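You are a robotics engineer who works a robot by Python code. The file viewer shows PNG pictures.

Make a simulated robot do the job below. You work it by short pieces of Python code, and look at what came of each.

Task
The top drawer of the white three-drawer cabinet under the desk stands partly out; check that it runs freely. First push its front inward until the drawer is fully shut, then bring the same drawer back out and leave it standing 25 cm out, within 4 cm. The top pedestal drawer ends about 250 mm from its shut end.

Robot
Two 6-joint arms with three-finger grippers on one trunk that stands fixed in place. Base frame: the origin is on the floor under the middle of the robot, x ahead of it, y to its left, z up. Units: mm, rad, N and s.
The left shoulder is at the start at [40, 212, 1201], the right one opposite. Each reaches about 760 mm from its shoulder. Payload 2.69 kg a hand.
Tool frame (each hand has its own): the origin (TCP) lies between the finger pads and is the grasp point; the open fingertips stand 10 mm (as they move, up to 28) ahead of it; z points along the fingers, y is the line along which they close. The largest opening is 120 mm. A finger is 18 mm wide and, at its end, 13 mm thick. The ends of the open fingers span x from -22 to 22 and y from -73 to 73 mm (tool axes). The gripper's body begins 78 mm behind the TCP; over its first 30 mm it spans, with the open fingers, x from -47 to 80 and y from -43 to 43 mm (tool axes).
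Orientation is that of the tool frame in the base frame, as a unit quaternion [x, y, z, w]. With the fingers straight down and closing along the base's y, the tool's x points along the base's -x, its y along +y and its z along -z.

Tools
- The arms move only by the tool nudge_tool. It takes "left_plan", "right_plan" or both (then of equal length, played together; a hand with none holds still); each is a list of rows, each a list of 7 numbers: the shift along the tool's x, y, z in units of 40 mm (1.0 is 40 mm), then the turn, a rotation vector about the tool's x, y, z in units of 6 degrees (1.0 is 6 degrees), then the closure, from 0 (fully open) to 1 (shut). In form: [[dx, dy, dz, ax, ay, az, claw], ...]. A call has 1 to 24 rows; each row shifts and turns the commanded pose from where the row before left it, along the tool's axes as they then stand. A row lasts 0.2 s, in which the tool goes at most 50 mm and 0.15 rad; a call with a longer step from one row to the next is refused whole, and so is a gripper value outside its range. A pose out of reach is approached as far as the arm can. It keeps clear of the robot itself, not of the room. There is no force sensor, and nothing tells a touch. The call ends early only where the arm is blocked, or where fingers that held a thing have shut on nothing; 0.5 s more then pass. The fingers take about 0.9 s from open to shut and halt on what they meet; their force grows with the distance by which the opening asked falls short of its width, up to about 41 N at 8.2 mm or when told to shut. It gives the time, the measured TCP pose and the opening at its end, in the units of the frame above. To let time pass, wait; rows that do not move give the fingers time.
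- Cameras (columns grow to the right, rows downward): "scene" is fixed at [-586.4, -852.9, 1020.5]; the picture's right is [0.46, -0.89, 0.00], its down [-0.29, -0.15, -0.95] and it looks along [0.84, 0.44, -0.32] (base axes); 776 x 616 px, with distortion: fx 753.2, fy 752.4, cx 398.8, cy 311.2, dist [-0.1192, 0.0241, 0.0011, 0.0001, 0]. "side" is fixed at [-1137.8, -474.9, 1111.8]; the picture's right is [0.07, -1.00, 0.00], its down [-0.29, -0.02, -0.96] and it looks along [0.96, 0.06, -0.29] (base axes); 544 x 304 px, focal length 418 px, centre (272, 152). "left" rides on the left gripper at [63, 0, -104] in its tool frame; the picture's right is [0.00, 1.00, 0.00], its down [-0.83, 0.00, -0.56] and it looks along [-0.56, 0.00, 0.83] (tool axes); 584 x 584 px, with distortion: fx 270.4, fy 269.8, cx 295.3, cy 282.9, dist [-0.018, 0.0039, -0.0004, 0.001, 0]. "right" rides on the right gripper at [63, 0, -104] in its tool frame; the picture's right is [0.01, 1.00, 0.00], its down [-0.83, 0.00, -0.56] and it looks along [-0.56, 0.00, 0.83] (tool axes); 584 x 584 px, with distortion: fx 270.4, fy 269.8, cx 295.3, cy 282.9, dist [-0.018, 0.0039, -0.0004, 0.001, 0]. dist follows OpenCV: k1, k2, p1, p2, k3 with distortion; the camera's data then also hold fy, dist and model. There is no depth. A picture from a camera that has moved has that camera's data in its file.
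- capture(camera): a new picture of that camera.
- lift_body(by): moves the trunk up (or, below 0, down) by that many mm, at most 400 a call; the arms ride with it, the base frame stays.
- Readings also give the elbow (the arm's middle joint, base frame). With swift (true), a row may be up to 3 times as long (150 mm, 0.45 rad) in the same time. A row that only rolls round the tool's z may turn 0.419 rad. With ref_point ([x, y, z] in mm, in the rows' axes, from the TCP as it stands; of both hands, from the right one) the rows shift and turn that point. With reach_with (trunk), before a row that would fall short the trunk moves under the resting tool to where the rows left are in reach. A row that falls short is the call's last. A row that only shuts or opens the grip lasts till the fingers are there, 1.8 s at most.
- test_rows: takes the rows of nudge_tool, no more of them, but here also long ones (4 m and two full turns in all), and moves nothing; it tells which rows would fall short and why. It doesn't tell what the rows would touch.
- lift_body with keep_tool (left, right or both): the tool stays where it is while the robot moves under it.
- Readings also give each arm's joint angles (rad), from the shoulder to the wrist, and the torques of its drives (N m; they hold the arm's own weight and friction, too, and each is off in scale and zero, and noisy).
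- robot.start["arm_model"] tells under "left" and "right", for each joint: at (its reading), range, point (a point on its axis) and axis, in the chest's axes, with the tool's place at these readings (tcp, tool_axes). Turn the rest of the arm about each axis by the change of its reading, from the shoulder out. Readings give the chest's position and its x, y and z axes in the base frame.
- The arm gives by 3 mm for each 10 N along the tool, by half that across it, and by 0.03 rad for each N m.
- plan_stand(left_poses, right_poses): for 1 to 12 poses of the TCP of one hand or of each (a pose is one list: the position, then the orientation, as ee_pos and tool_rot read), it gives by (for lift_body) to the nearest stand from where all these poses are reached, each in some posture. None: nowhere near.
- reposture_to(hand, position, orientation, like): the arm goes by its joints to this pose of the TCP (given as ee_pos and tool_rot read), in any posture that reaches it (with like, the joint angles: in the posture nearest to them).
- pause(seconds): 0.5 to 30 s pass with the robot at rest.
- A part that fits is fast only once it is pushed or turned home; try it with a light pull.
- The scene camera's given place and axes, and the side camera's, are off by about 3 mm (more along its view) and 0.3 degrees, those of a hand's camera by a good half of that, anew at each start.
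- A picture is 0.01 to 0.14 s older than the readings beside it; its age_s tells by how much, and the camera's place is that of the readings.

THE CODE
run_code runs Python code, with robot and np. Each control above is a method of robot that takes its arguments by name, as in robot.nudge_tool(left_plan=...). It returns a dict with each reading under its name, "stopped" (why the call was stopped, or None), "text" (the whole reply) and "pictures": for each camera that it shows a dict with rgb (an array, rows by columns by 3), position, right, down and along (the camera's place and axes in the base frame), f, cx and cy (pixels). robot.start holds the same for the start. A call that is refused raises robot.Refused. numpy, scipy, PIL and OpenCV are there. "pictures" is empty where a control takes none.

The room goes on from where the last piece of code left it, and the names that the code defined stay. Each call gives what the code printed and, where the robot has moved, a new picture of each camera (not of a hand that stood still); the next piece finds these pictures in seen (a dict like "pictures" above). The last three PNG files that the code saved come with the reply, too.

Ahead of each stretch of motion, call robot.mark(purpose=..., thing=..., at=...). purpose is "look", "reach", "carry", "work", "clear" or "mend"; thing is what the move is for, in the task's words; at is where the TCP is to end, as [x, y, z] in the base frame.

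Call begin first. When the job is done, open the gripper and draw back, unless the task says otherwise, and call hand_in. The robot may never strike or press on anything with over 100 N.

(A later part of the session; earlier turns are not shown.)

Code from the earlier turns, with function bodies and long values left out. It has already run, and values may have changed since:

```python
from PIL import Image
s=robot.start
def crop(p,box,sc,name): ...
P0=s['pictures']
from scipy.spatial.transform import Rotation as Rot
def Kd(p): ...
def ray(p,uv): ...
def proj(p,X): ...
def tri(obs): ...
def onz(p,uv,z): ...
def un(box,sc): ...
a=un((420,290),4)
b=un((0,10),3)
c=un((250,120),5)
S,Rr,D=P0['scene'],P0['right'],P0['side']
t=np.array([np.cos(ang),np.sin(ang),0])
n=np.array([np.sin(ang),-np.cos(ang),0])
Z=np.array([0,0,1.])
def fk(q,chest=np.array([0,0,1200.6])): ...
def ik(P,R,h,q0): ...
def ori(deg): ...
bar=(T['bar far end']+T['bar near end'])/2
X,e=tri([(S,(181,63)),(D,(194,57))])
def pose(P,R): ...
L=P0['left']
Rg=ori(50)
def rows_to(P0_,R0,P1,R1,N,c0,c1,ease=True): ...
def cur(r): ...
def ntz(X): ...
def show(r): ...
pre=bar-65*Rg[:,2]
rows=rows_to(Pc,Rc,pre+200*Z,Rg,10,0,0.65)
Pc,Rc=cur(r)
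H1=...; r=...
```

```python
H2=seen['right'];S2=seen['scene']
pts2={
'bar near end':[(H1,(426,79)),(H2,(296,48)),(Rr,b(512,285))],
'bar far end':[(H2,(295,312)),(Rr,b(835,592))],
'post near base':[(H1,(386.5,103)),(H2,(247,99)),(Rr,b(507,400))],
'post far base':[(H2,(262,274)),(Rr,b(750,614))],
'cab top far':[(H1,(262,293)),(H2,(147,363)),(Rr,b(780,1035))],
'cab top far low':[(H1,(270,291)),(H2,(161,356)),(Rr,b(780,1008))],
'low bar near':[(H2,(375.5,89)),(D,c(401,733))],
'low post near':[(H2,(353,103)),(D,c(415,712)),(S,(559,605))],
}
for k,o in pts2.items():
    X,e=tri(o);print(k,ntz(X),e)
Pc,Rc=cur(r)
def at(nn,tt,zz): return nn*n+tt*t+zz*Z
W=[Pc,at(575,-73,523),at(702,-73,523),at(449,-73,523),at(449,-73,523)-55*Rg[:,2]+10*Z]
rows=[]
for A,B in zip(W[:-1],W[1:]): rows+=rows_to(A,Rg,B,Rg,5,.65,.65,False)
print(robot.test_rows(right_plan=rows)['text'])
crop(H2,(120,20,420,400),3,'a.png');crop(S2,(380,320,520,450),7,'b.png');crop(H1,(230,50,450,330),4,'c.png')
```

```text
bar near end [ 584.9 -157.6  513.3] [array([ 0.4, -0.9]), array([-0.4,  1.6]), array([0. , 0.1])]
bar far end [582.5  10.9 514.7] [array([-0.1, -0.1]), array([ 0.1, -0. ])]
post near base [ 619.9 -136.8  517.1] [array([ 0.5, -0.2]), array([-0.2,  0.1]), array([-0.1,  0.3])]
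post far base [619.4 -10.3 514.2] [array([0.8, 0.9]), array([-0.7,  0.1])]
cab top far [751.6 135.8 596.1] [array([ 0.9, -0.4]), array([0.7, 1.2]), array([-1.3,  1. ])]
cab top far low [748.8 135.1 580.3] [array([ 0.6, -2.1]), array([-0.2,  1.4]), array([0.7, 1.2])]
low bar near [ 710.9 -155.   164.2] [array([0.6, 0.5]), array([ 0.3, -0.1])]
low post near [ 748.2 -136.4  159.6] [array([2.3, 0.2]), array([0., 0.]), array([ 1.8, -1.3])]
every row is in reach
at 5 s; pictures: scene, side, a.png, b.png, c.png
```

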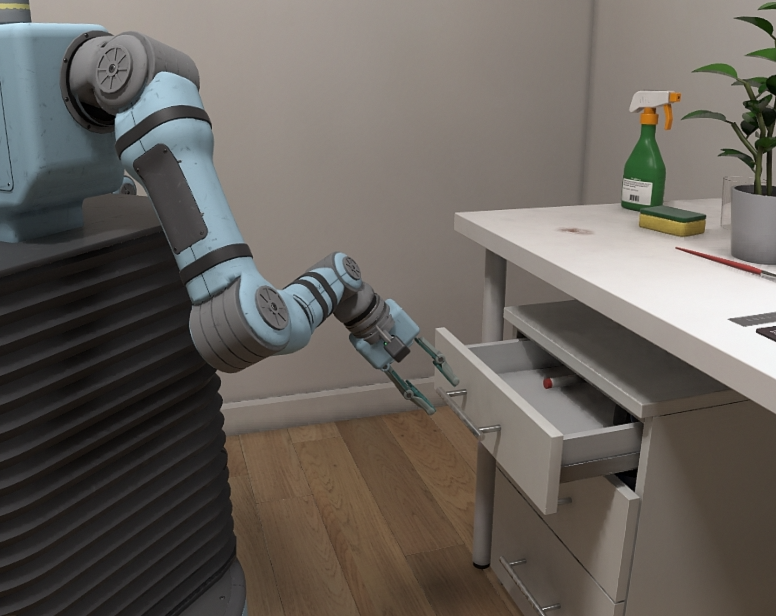

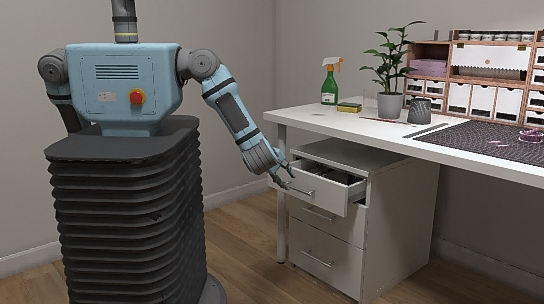

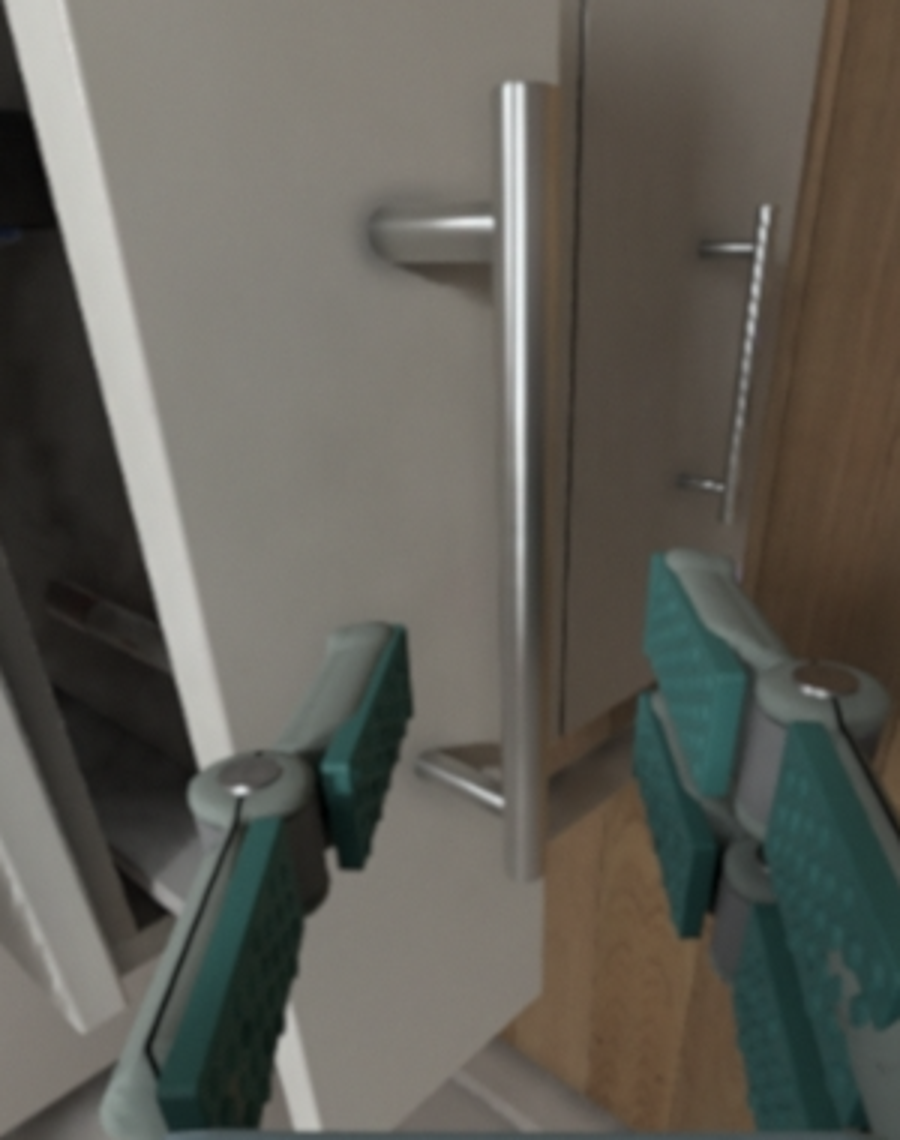

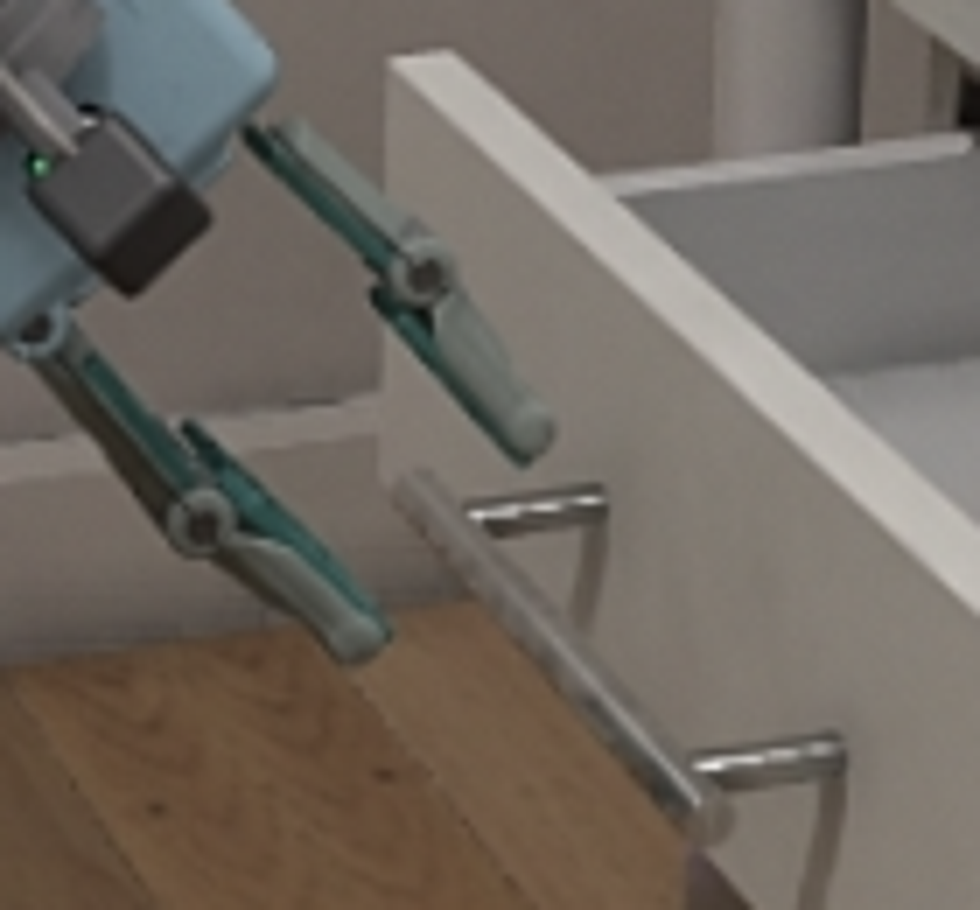

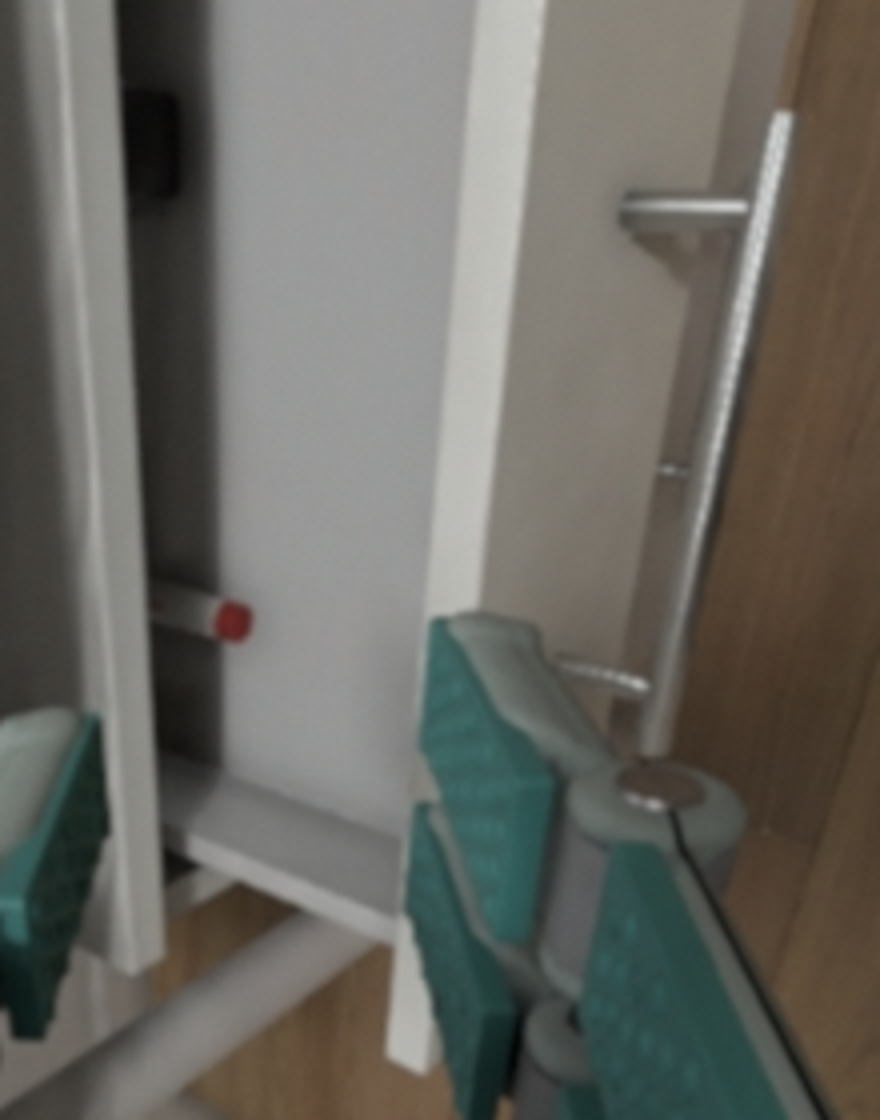

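```python
A=at(575,-73.3,521.5);B=at(699,-73.3,521.5)
robot.mark(purpose="reach",thing="top drawer front",at=[float(v) for v in A])
r=robot.nudge_tool(right_plan=rows_to(Pc,Rg,A,Rg,6,.65,.65));show(r)
H3=robot.capture(camera='right')['pictures']['right'];r3=r
if r['stopped'] is None:
    robot.mark(purpose="work",thing="top drawer front: push it shut",at=[float(v) for v in B])
    r=robot.nudge_tool(right_plan=rows_to(A,Rg,B,Rg,12,.65,.65));show(r)
H4=robot.capture(camera='right')['pictures']['right'];S4=robot.capture(camera='scene')['pictures']['scene']
Image.fromarray(H3['rgb']).save('a.png');crop(S4,(480,290,680,530),4,'b.png')
```

```text
stop None clock 6.8 P [ 351.7 -460.5  520.1] ntz [574.8 -72.9 520.1] roterr deg [-0.01, 0.18, -0.13] gap 41.9 chest [0.5, -0.2, 1003.1]
  q [-0.188, 0.506, 0.0, 1.634, -0.093, -1.005, -0.538] tau [2.51, 6.01, 0.0, 5.71, -1.08, 0.34, 0.08]
stop None clock 9.5 P [ 437.  -549.   519.9] ntz [697.7 -74.3 519.9] roterr deg [-0.24, 0.02, -0.3] gap 42.4 chest [0.5, -0.3, 1003.1]
  q [0.241, 0.562, 0.0, 1.012, 0.099, -0.757, -0.833] tau [7.17, 9.75, 0.14, 6.62, -1.11, 1.01, 0.1]
at 10 s; pictures: scene, right, side, a.png, b.png
```

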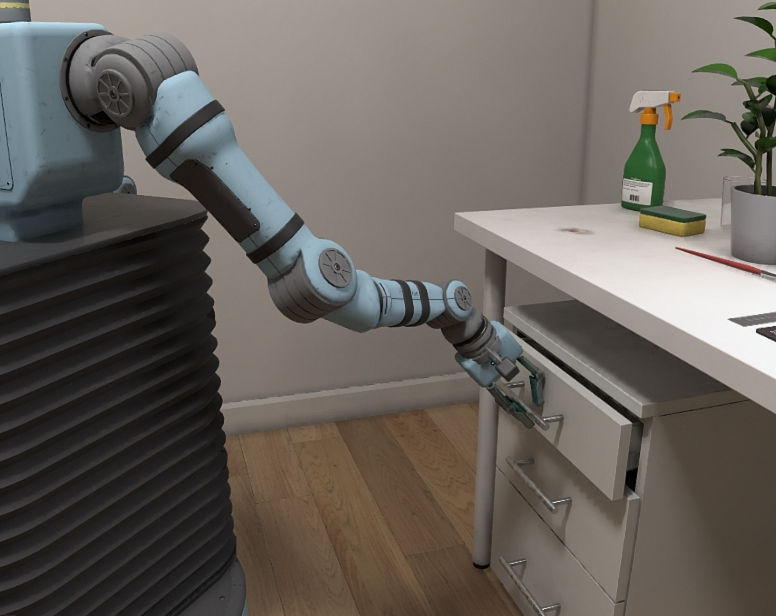

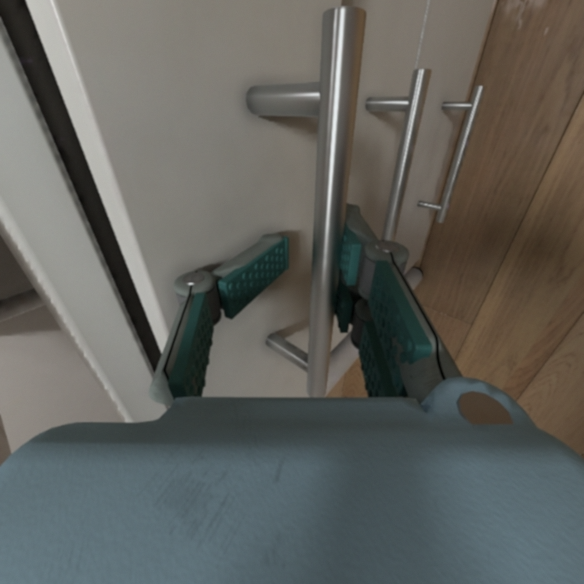

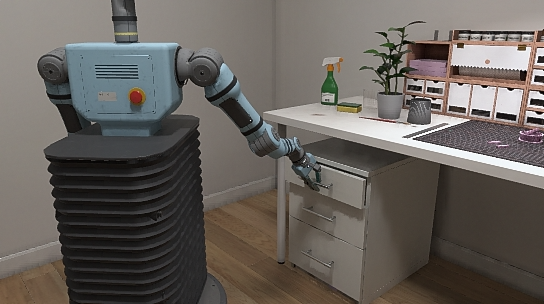

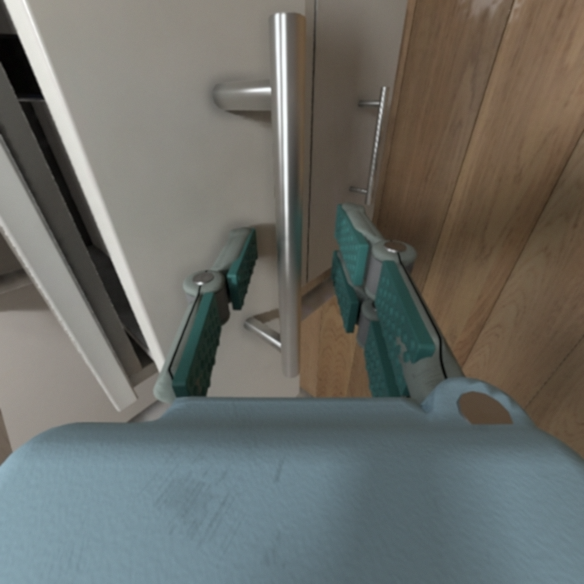

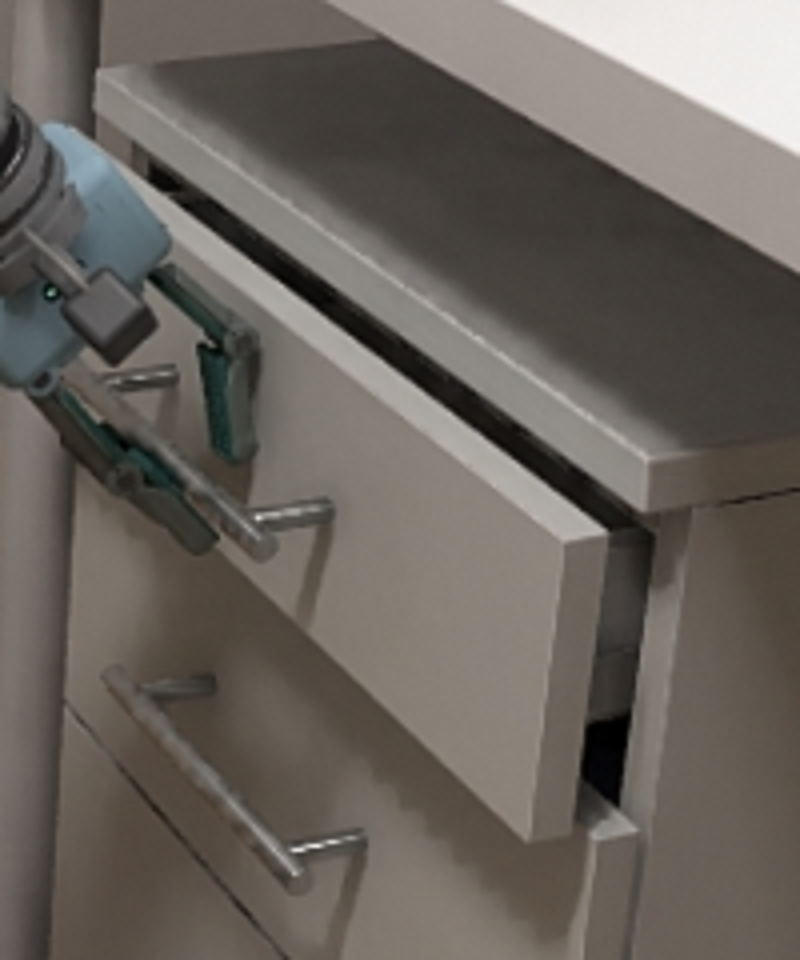

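```python
def ont(p,uv,tt):
    o,v=ray(p,uv);return o+v*(tt-o@t)/(v@t)
d=un((480,290),4)
print('H3 bar near',ntz(onz(H3,(289,14),515.5)),'post',ntz(onz(H3,(219,97),515.5)))
print('H4 bar near',ntz(onz(H4,(345,9),515.5)),'post',ntz(onz(H4,(253,101),515.5)),'far',ntz(onz(H4,(270,340),515.5)))
for k,o in {'2nd bar near':[(H4,(422,69)),(S4,d(298,880))],'2nd post near':[(H4,(368,104)),(S4,d(363,840))],'top post near':[(H4,(253,101)),(S4,d(329,509))],'top bar near':[(H4,(345,9)),(S4,d(262,547))],
 'low bar near':[(H4,(480,86)),(H3,(385,87)),(H2,(375.5,89))],'low post near':[(H4,(443,105)),(H3,(360,103)),(H2,(353,103))]}.items():
    X,e=tri(o);print(k,ntz(X),e)
for k,uv in {'top bar start':a(243,591),'top bar now':d(262,547),'2nd bar':d(298,880)}.items(): print(k,ntz(ont(S,uv,-156)))
for k,uv in {'front bot start':a(502,897),'front bot now':d(530,842),'2nd top':d(596,840),'front top now':d(565,543),'cab top':d(648,459)}.items(): print(k,ntz(ont(S,uv,-282)))
```

```text
H3 bar near [ 581.6 -158.7  515.5] post [ 620.7 -138.   515.5]
H4 bar near [ 684.4 -157.   515.5] post [ 722.1 -136.5  515.5] far [720.6 -10.5 515.5]
2nd bar near [ 710.3 -155.6  367.1] [array([4.6, 1.6]), array([ 2. , -0.6])]
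2nd post near [ 748.7 -135.6  364.9] [array([3.1, 0.8]), array([ 1.4, -0.6])]
top post near [ 718.9 -136.5  515.5] [array([ 6. , -0.1]), array([ 0.9, -1.1])]
top bar near [ 681.7 -156.4  515.2] [array([9.4, 1.6]), array([ 1.4, -0.9])]
low bar near [ 715.6 -156.6  155. ] [array([ 0.2, -0.3]), array([-0.8,  0.8]), array([ 0.6, -0.4])]
low post near [ 750.2 -137.1  160.8] [array([ 0.2, -0.4]), array([-1.2,  0.7]), array([ 1. , -0.3])]
top bar start [ 578.7 -156.   512.6]
top bar now [ 679.7 -156.   513.8]
2nd bar [ 706.6 -156.   367. ]
front bot start [ 619.  -282.   458.8]
front bot now [ 719.4 -282.   459.1]
2nd top [ 745.9 -282.   454.4]
front top now [ 719.  -282.   571.6]
cab top [ 747.1 -282.   597.2]
at 10 s; pictures: none, as the robot has not moved
```

```python
C=at(729,-73.3,521.5)
robot.mark(purpose="work",thing="top drawer front: push it fully shut",at=[float(v) for v in C])
r=robot.nudge_tool(right_plan=rows_to(B,Rg,C,Rg,6,.65,.65));show(r)
H5=robot.capture(camera='right')['pictures']['right'];S5=robot.capture(camera='scene')['pictures']['scene']
crop(S5,(480,290,680,530),4,'b.png')
```

```text
stop None clock 11.0 P [ 458.  -568.3  520. ] ntz [726.2 -72.9 520. ] roterr deg [-0.06, -0.13, -0.24] gap 42.9 chest [0.1, 0.2, 1003.1]
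  q [0.403, 0.555, 0.0, 0.756, 0.131, -0.646, -0.951] tau [8.43, 9.88, 0.41, 7.35, -1.16, 1.27, 0.12]
at 11 s; pictures: scene, right, side, b.png
```

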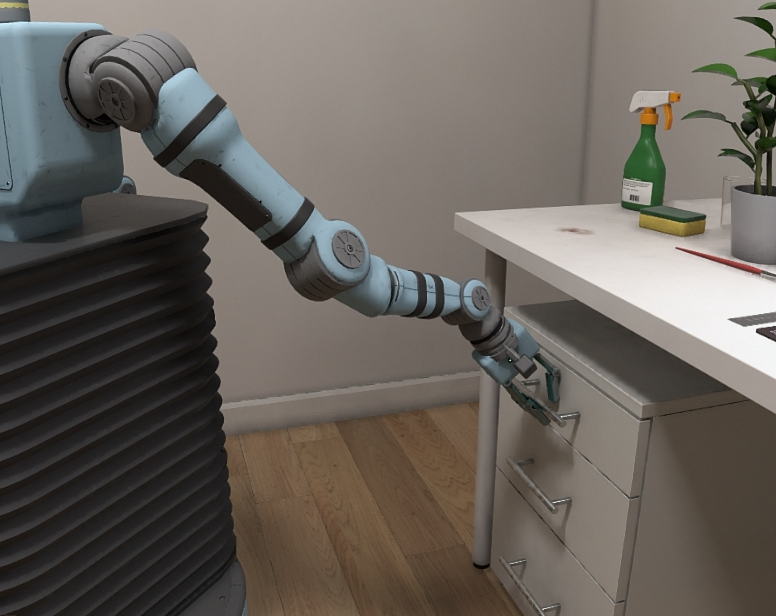

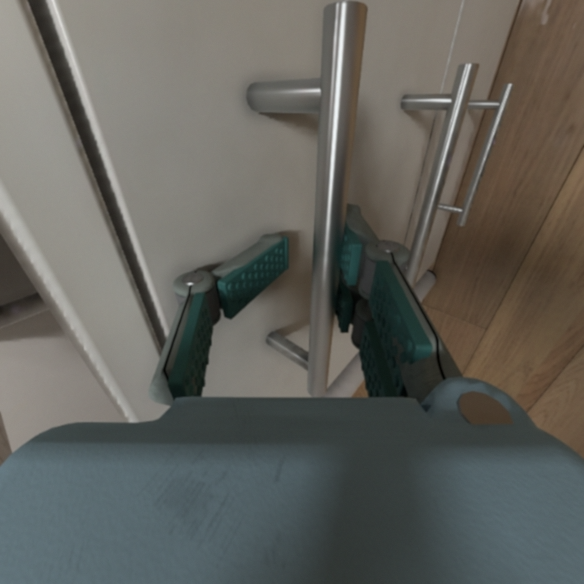

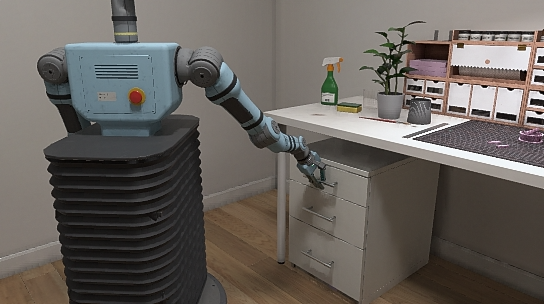

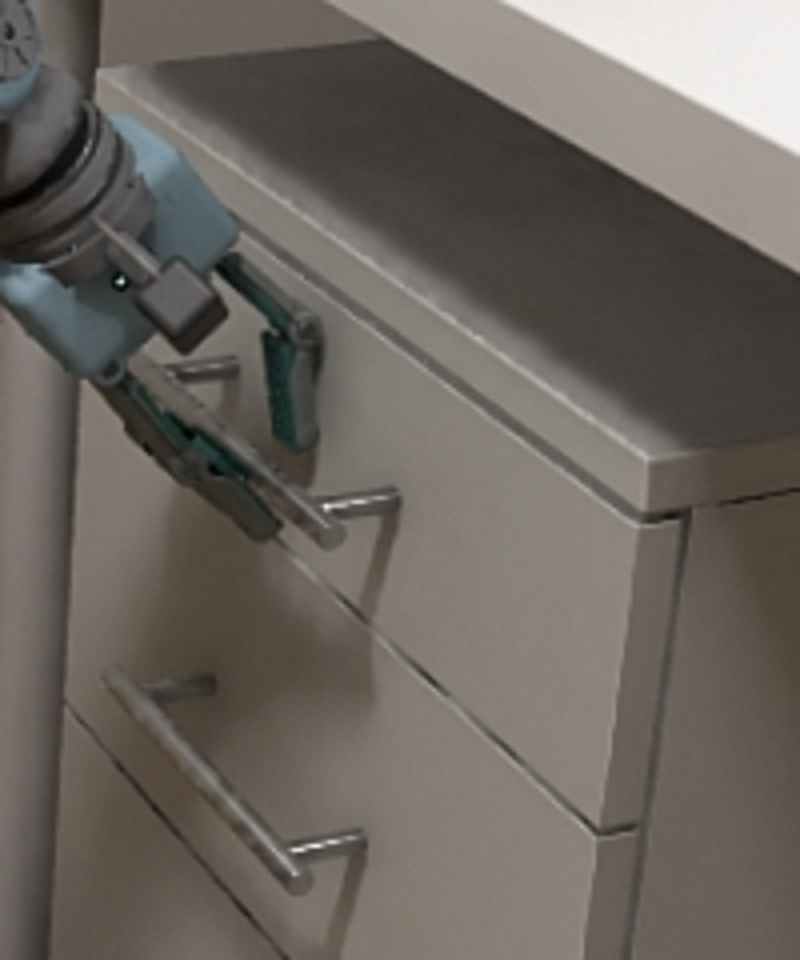

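```python
G=at(708,-73.3,521.0)
robot.mark(purpose="reach",thing="top drawer handle",at=[float(v) for v in G])
r=robot.nudge_tool(right_plan=rows_to(C,Rg,G,Rg,3,.65,.68)+[[0,0,0,0,0,0,1]]);show(r)
S6=robot.capture(camera='scene')['pictures']['scene']
crop(S6,(480,290,680,530),4,'b.png')
O=G-250*n
pull=rows_to(G,Rg,O,Rg,20,1,1)
print(robot.test_rows(right_plan=pull)['text'])
```

```text
stop None clock 12.5 P [ 445.  -556.2  519.1] ntz [708.5 -73.7 519.1] roterr deg [-0.1, -0.03, -0.28] gap 11.1 chest [0.4, -0.2, 1003.1]
  q [0.291, 0.559, 0.0, 0.934, 0.105, -0.723, -0.867] tau [6.04, 7.43, 0.09, 4.62, -0.62, 0.53, 0.07]
every row is in reach
at 13 s; pictures: scene, right, side, b.png
```

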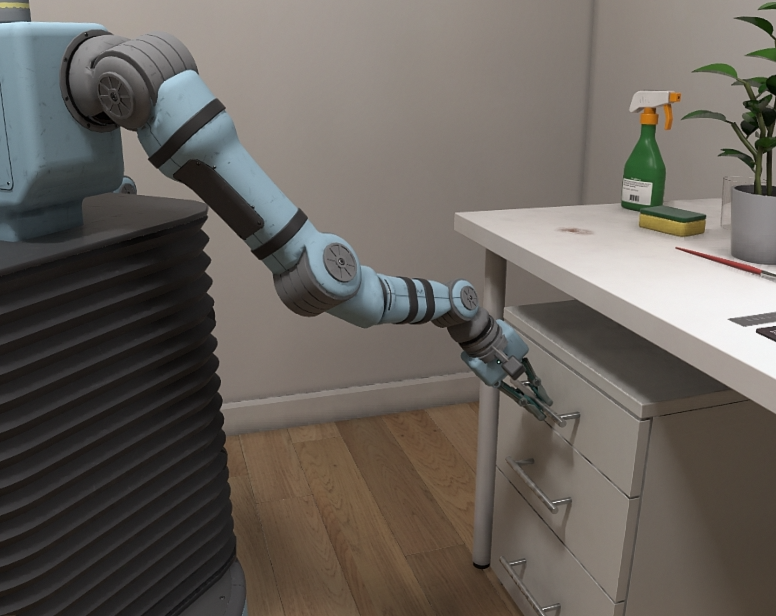

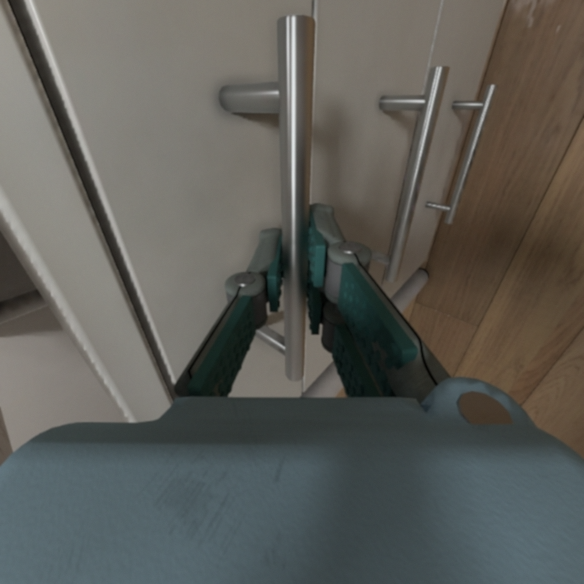

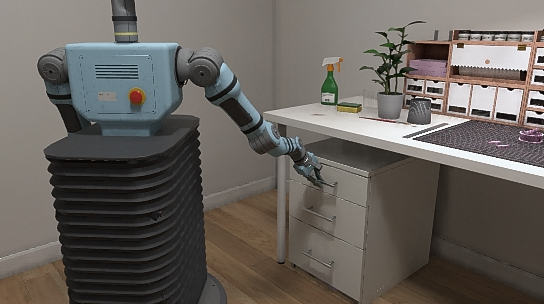

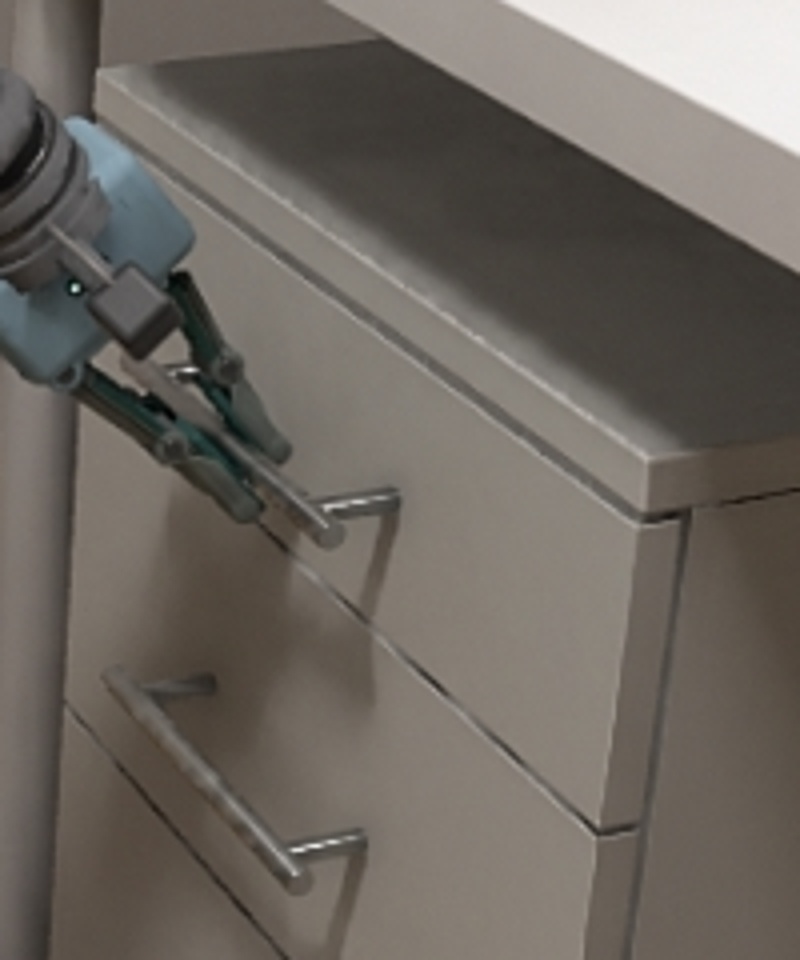

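```python
robot.mark(purpose="work",thing="top drawer: pull it out to 25 cm",at=[float(v) for v in O])
r=robot.nudge_tool(right_plan=pull);show(r)
S7=robot.capture(camera='scene')['pictures']['scene']
crop(S7,(330,300,670,560),3,'b.png')
```

```text
stop None clock 16.8 P [ 267.5 -378.7  520.2] ntz [457.5 -75.4 520.2] roterr deg [0.15, 0.07, -0.25] gap 11.1 chest [0.3, 0.4, 1001.8]
  q [-0.48, 0.286, 0.0, 1.96, -0.36, -1.075, -0.485] tau [0.5, -0.02, 0.24, 4.33, 1.33, 0.72, 0.01]
at 17 s; pictures: scene, right, side, b.png
```

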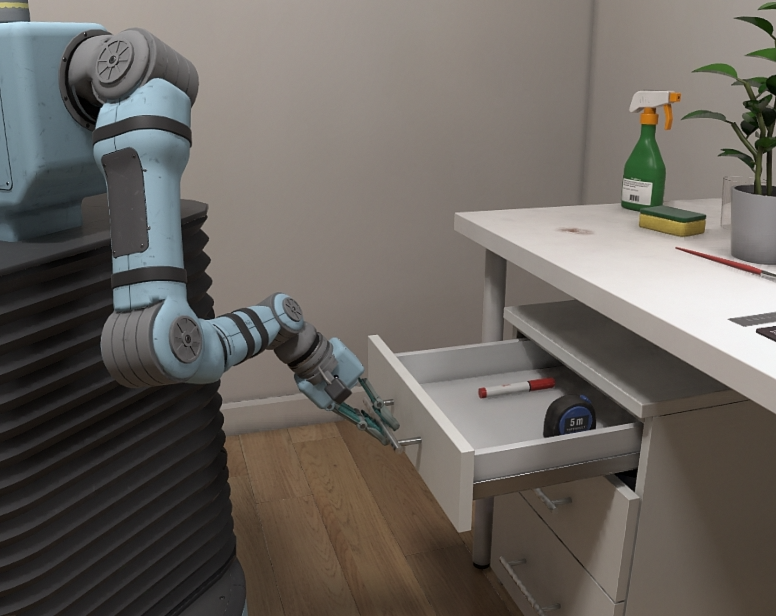

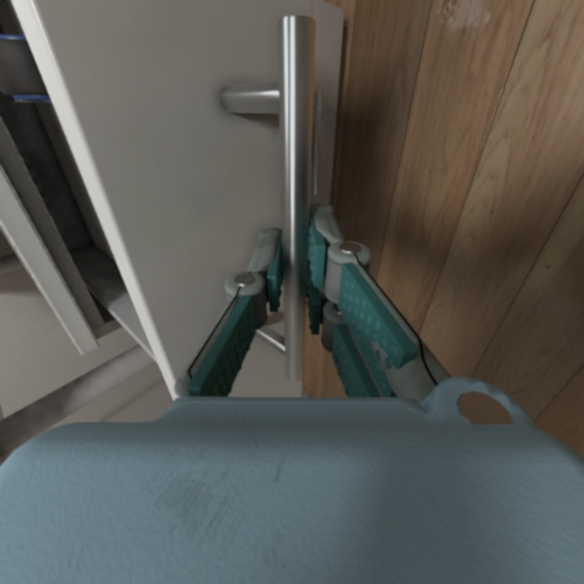

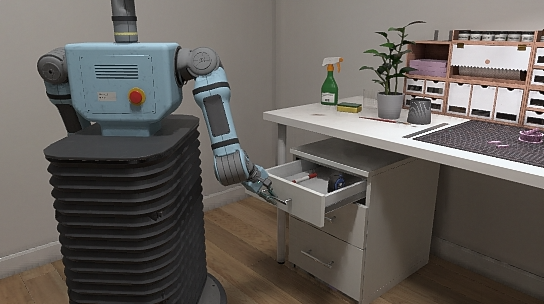

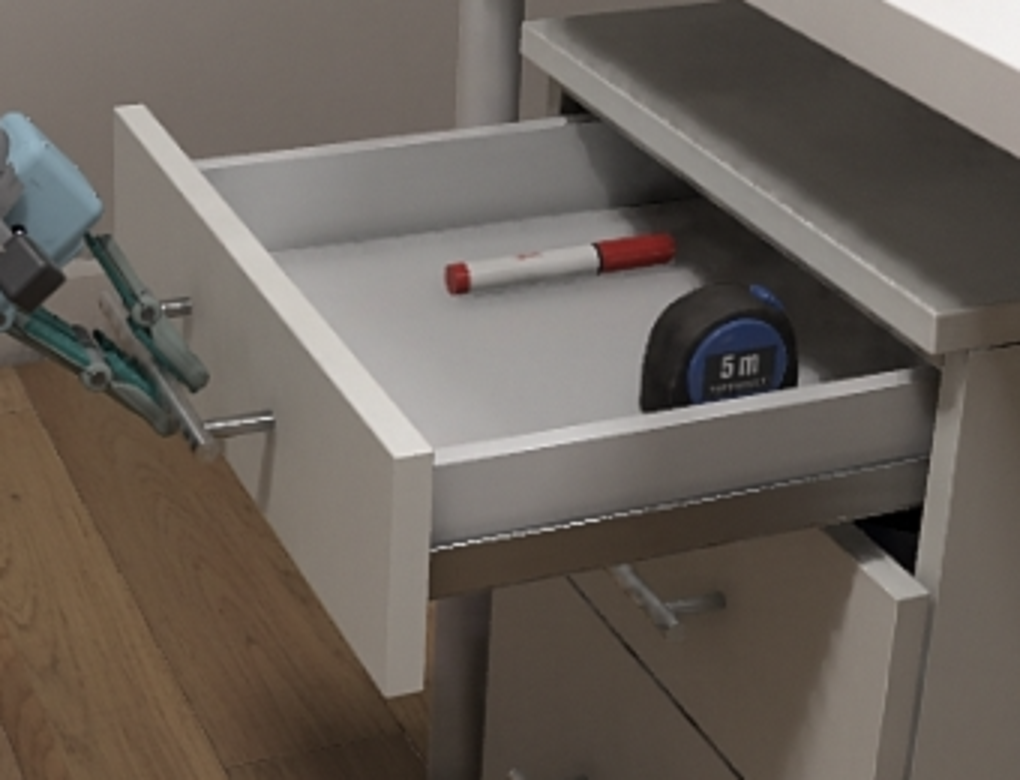

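```python
e_=un((330,300),3)
for k,(u0,u1) in {'top corner':(d(639,527),e_(395,459)),'bottom corner':(d(598,832),e_(386,697))}.items():
    print(k,ntz(ont(S,u0,-282))-ntz(ont(S,u1,-282)))
K1=O-42*Rg[:,2];K2=at(415,-100,605)
def build(Ps,cs):
    return [[float(v) for v in np.r_[Rg.T@(Q-P)/40,0,0,0,c_]] for P,Q,c_ in zip(Ps[:-1],Ps[1:],cs)]
Ps=[O,O,O+.15*(K1-O),O+.5*(K1-O),K1]+[K1+u*(K2-K1) for u in (.3,.6,.82,.95,1)]
back=build(Ps,[.76,.76,.72,.62,.48,.32,.16,0,0])
print(robot.test_rows(right_plan=back)['text'])
for P in (O,K1,K2):
    q,e=ik(P,Rg,1002,r['right_joint angles']);js=fk(q,np.array([0,0,1002]))[2];print(round(e,1),np.round(q,2).tolist(),js[3],js[5])
```

```text
top corner [248.1  -0.    2.6]
bottom corner [247.8   0.    0.4]
every row is in reach
0.0 [-0.48, 0.29, 0.0, 1.96, -0.35, -1.08, -0.48] [ -64.6 -295.5  739.8] [ 170.  -276.7  689.9]
0.0 [-0.56, 0.25, 0.0, 2.15, -0.38, -1.19, -0.53] [ -86.8 -284.2  746.2] [ 151.  -257.5  722.1]
0.0 [-0.7, 0.4, 0.0, 2.41, -0.32, -1.35, -0.44] [-111.4 -327.3  777.4] [ 120.8 -264.9  773.9]
at 17 s; pictures: scene, side
```

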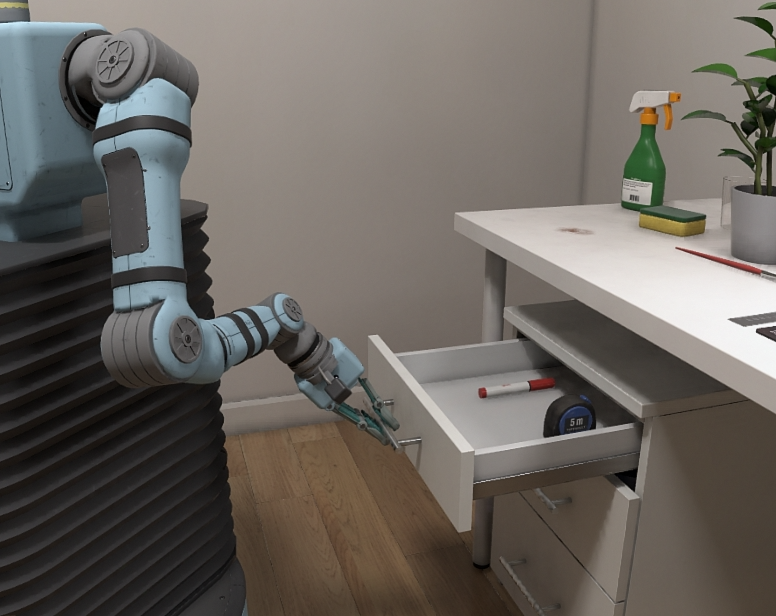

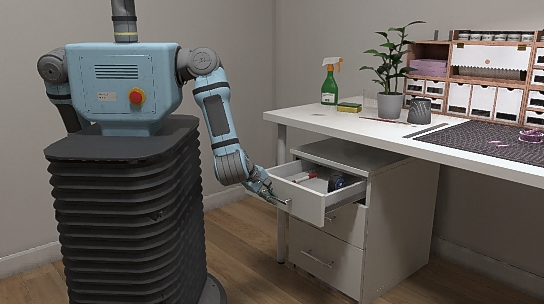

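```python
K2b=at(392,-120,592)
Ps=[O,O,O+.15*(K1-O),O+.5*(K1-O),K1]+[K1+u*(K2b-K1) for u in (.27,.55,.78,.94,1)]
back2=build(Ps,[.76,.76,.72,.62,.48,.32,.16,0,0])
tx=robot.test_rows(right_plan=back2)['text'];print(tx)
if 'every row is in reach' in tx: back,K2=back2,K2b
robot.mark(purpose="clear",thing="top drawer handle",at=[float(v) for v in K2])
r=robot.nudge_tool(right_plan=back);show(r)
S8=robot.capture(camera='scene')['pictures']['scene']
crop(S8,(330,300,670,560),3,'b.png')
```

```text
every row is in reach
stop None clock 19.3 P [ 190.3 -363.7  589.9] ntz [ 392.6 -119.9  589.9] roterr deg [-0.09, -0.11, 0.25] gap 119.7 chest [0.8, 0.3, 1001.3]
  q [-0.82, 0.375, 0.0, 2.386, -0.386, -1.22, -0.377] tau [-2.59, 1.75, 0.28, 6.35, -1.29, 0.25, 0.06]
at 19 s; pictures: scene, right, side, b.png
```

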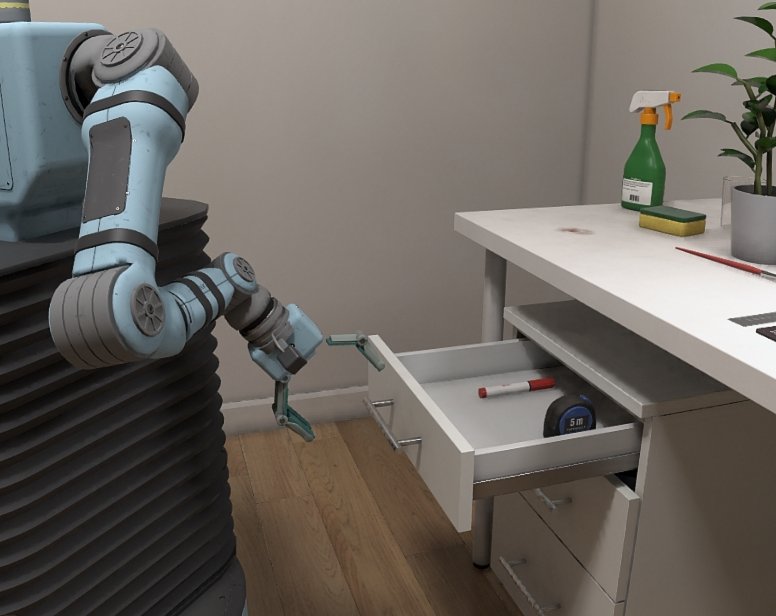

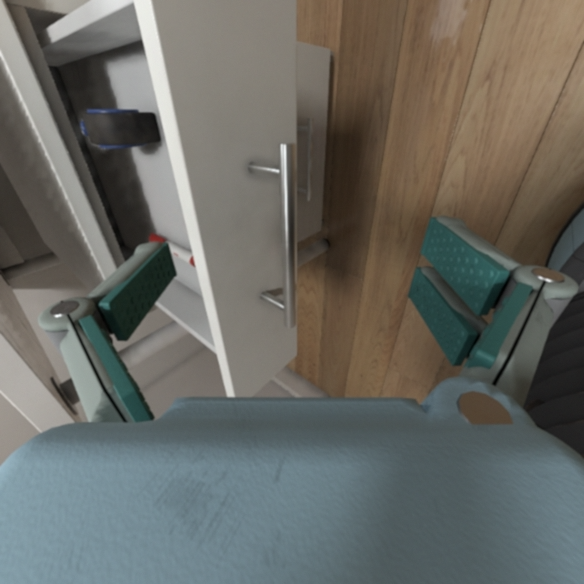

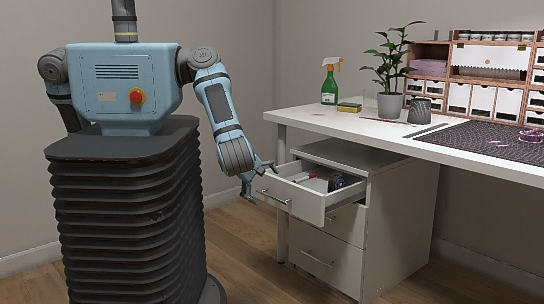

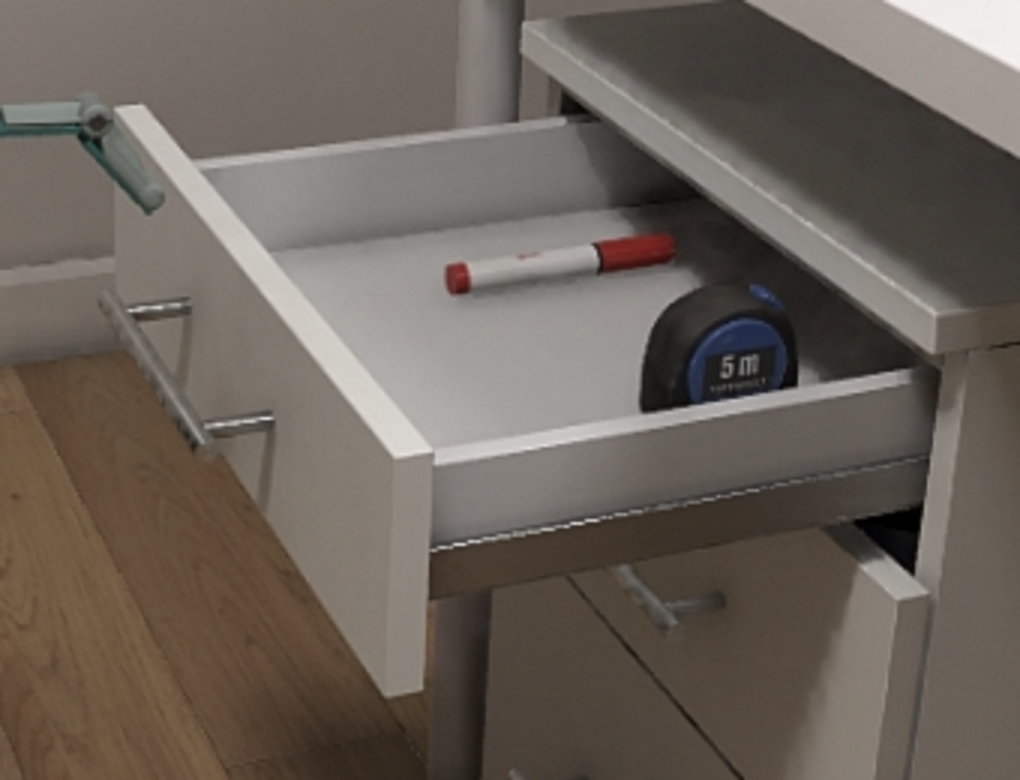

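Request:
hand_in()

```text
Handed in.
```

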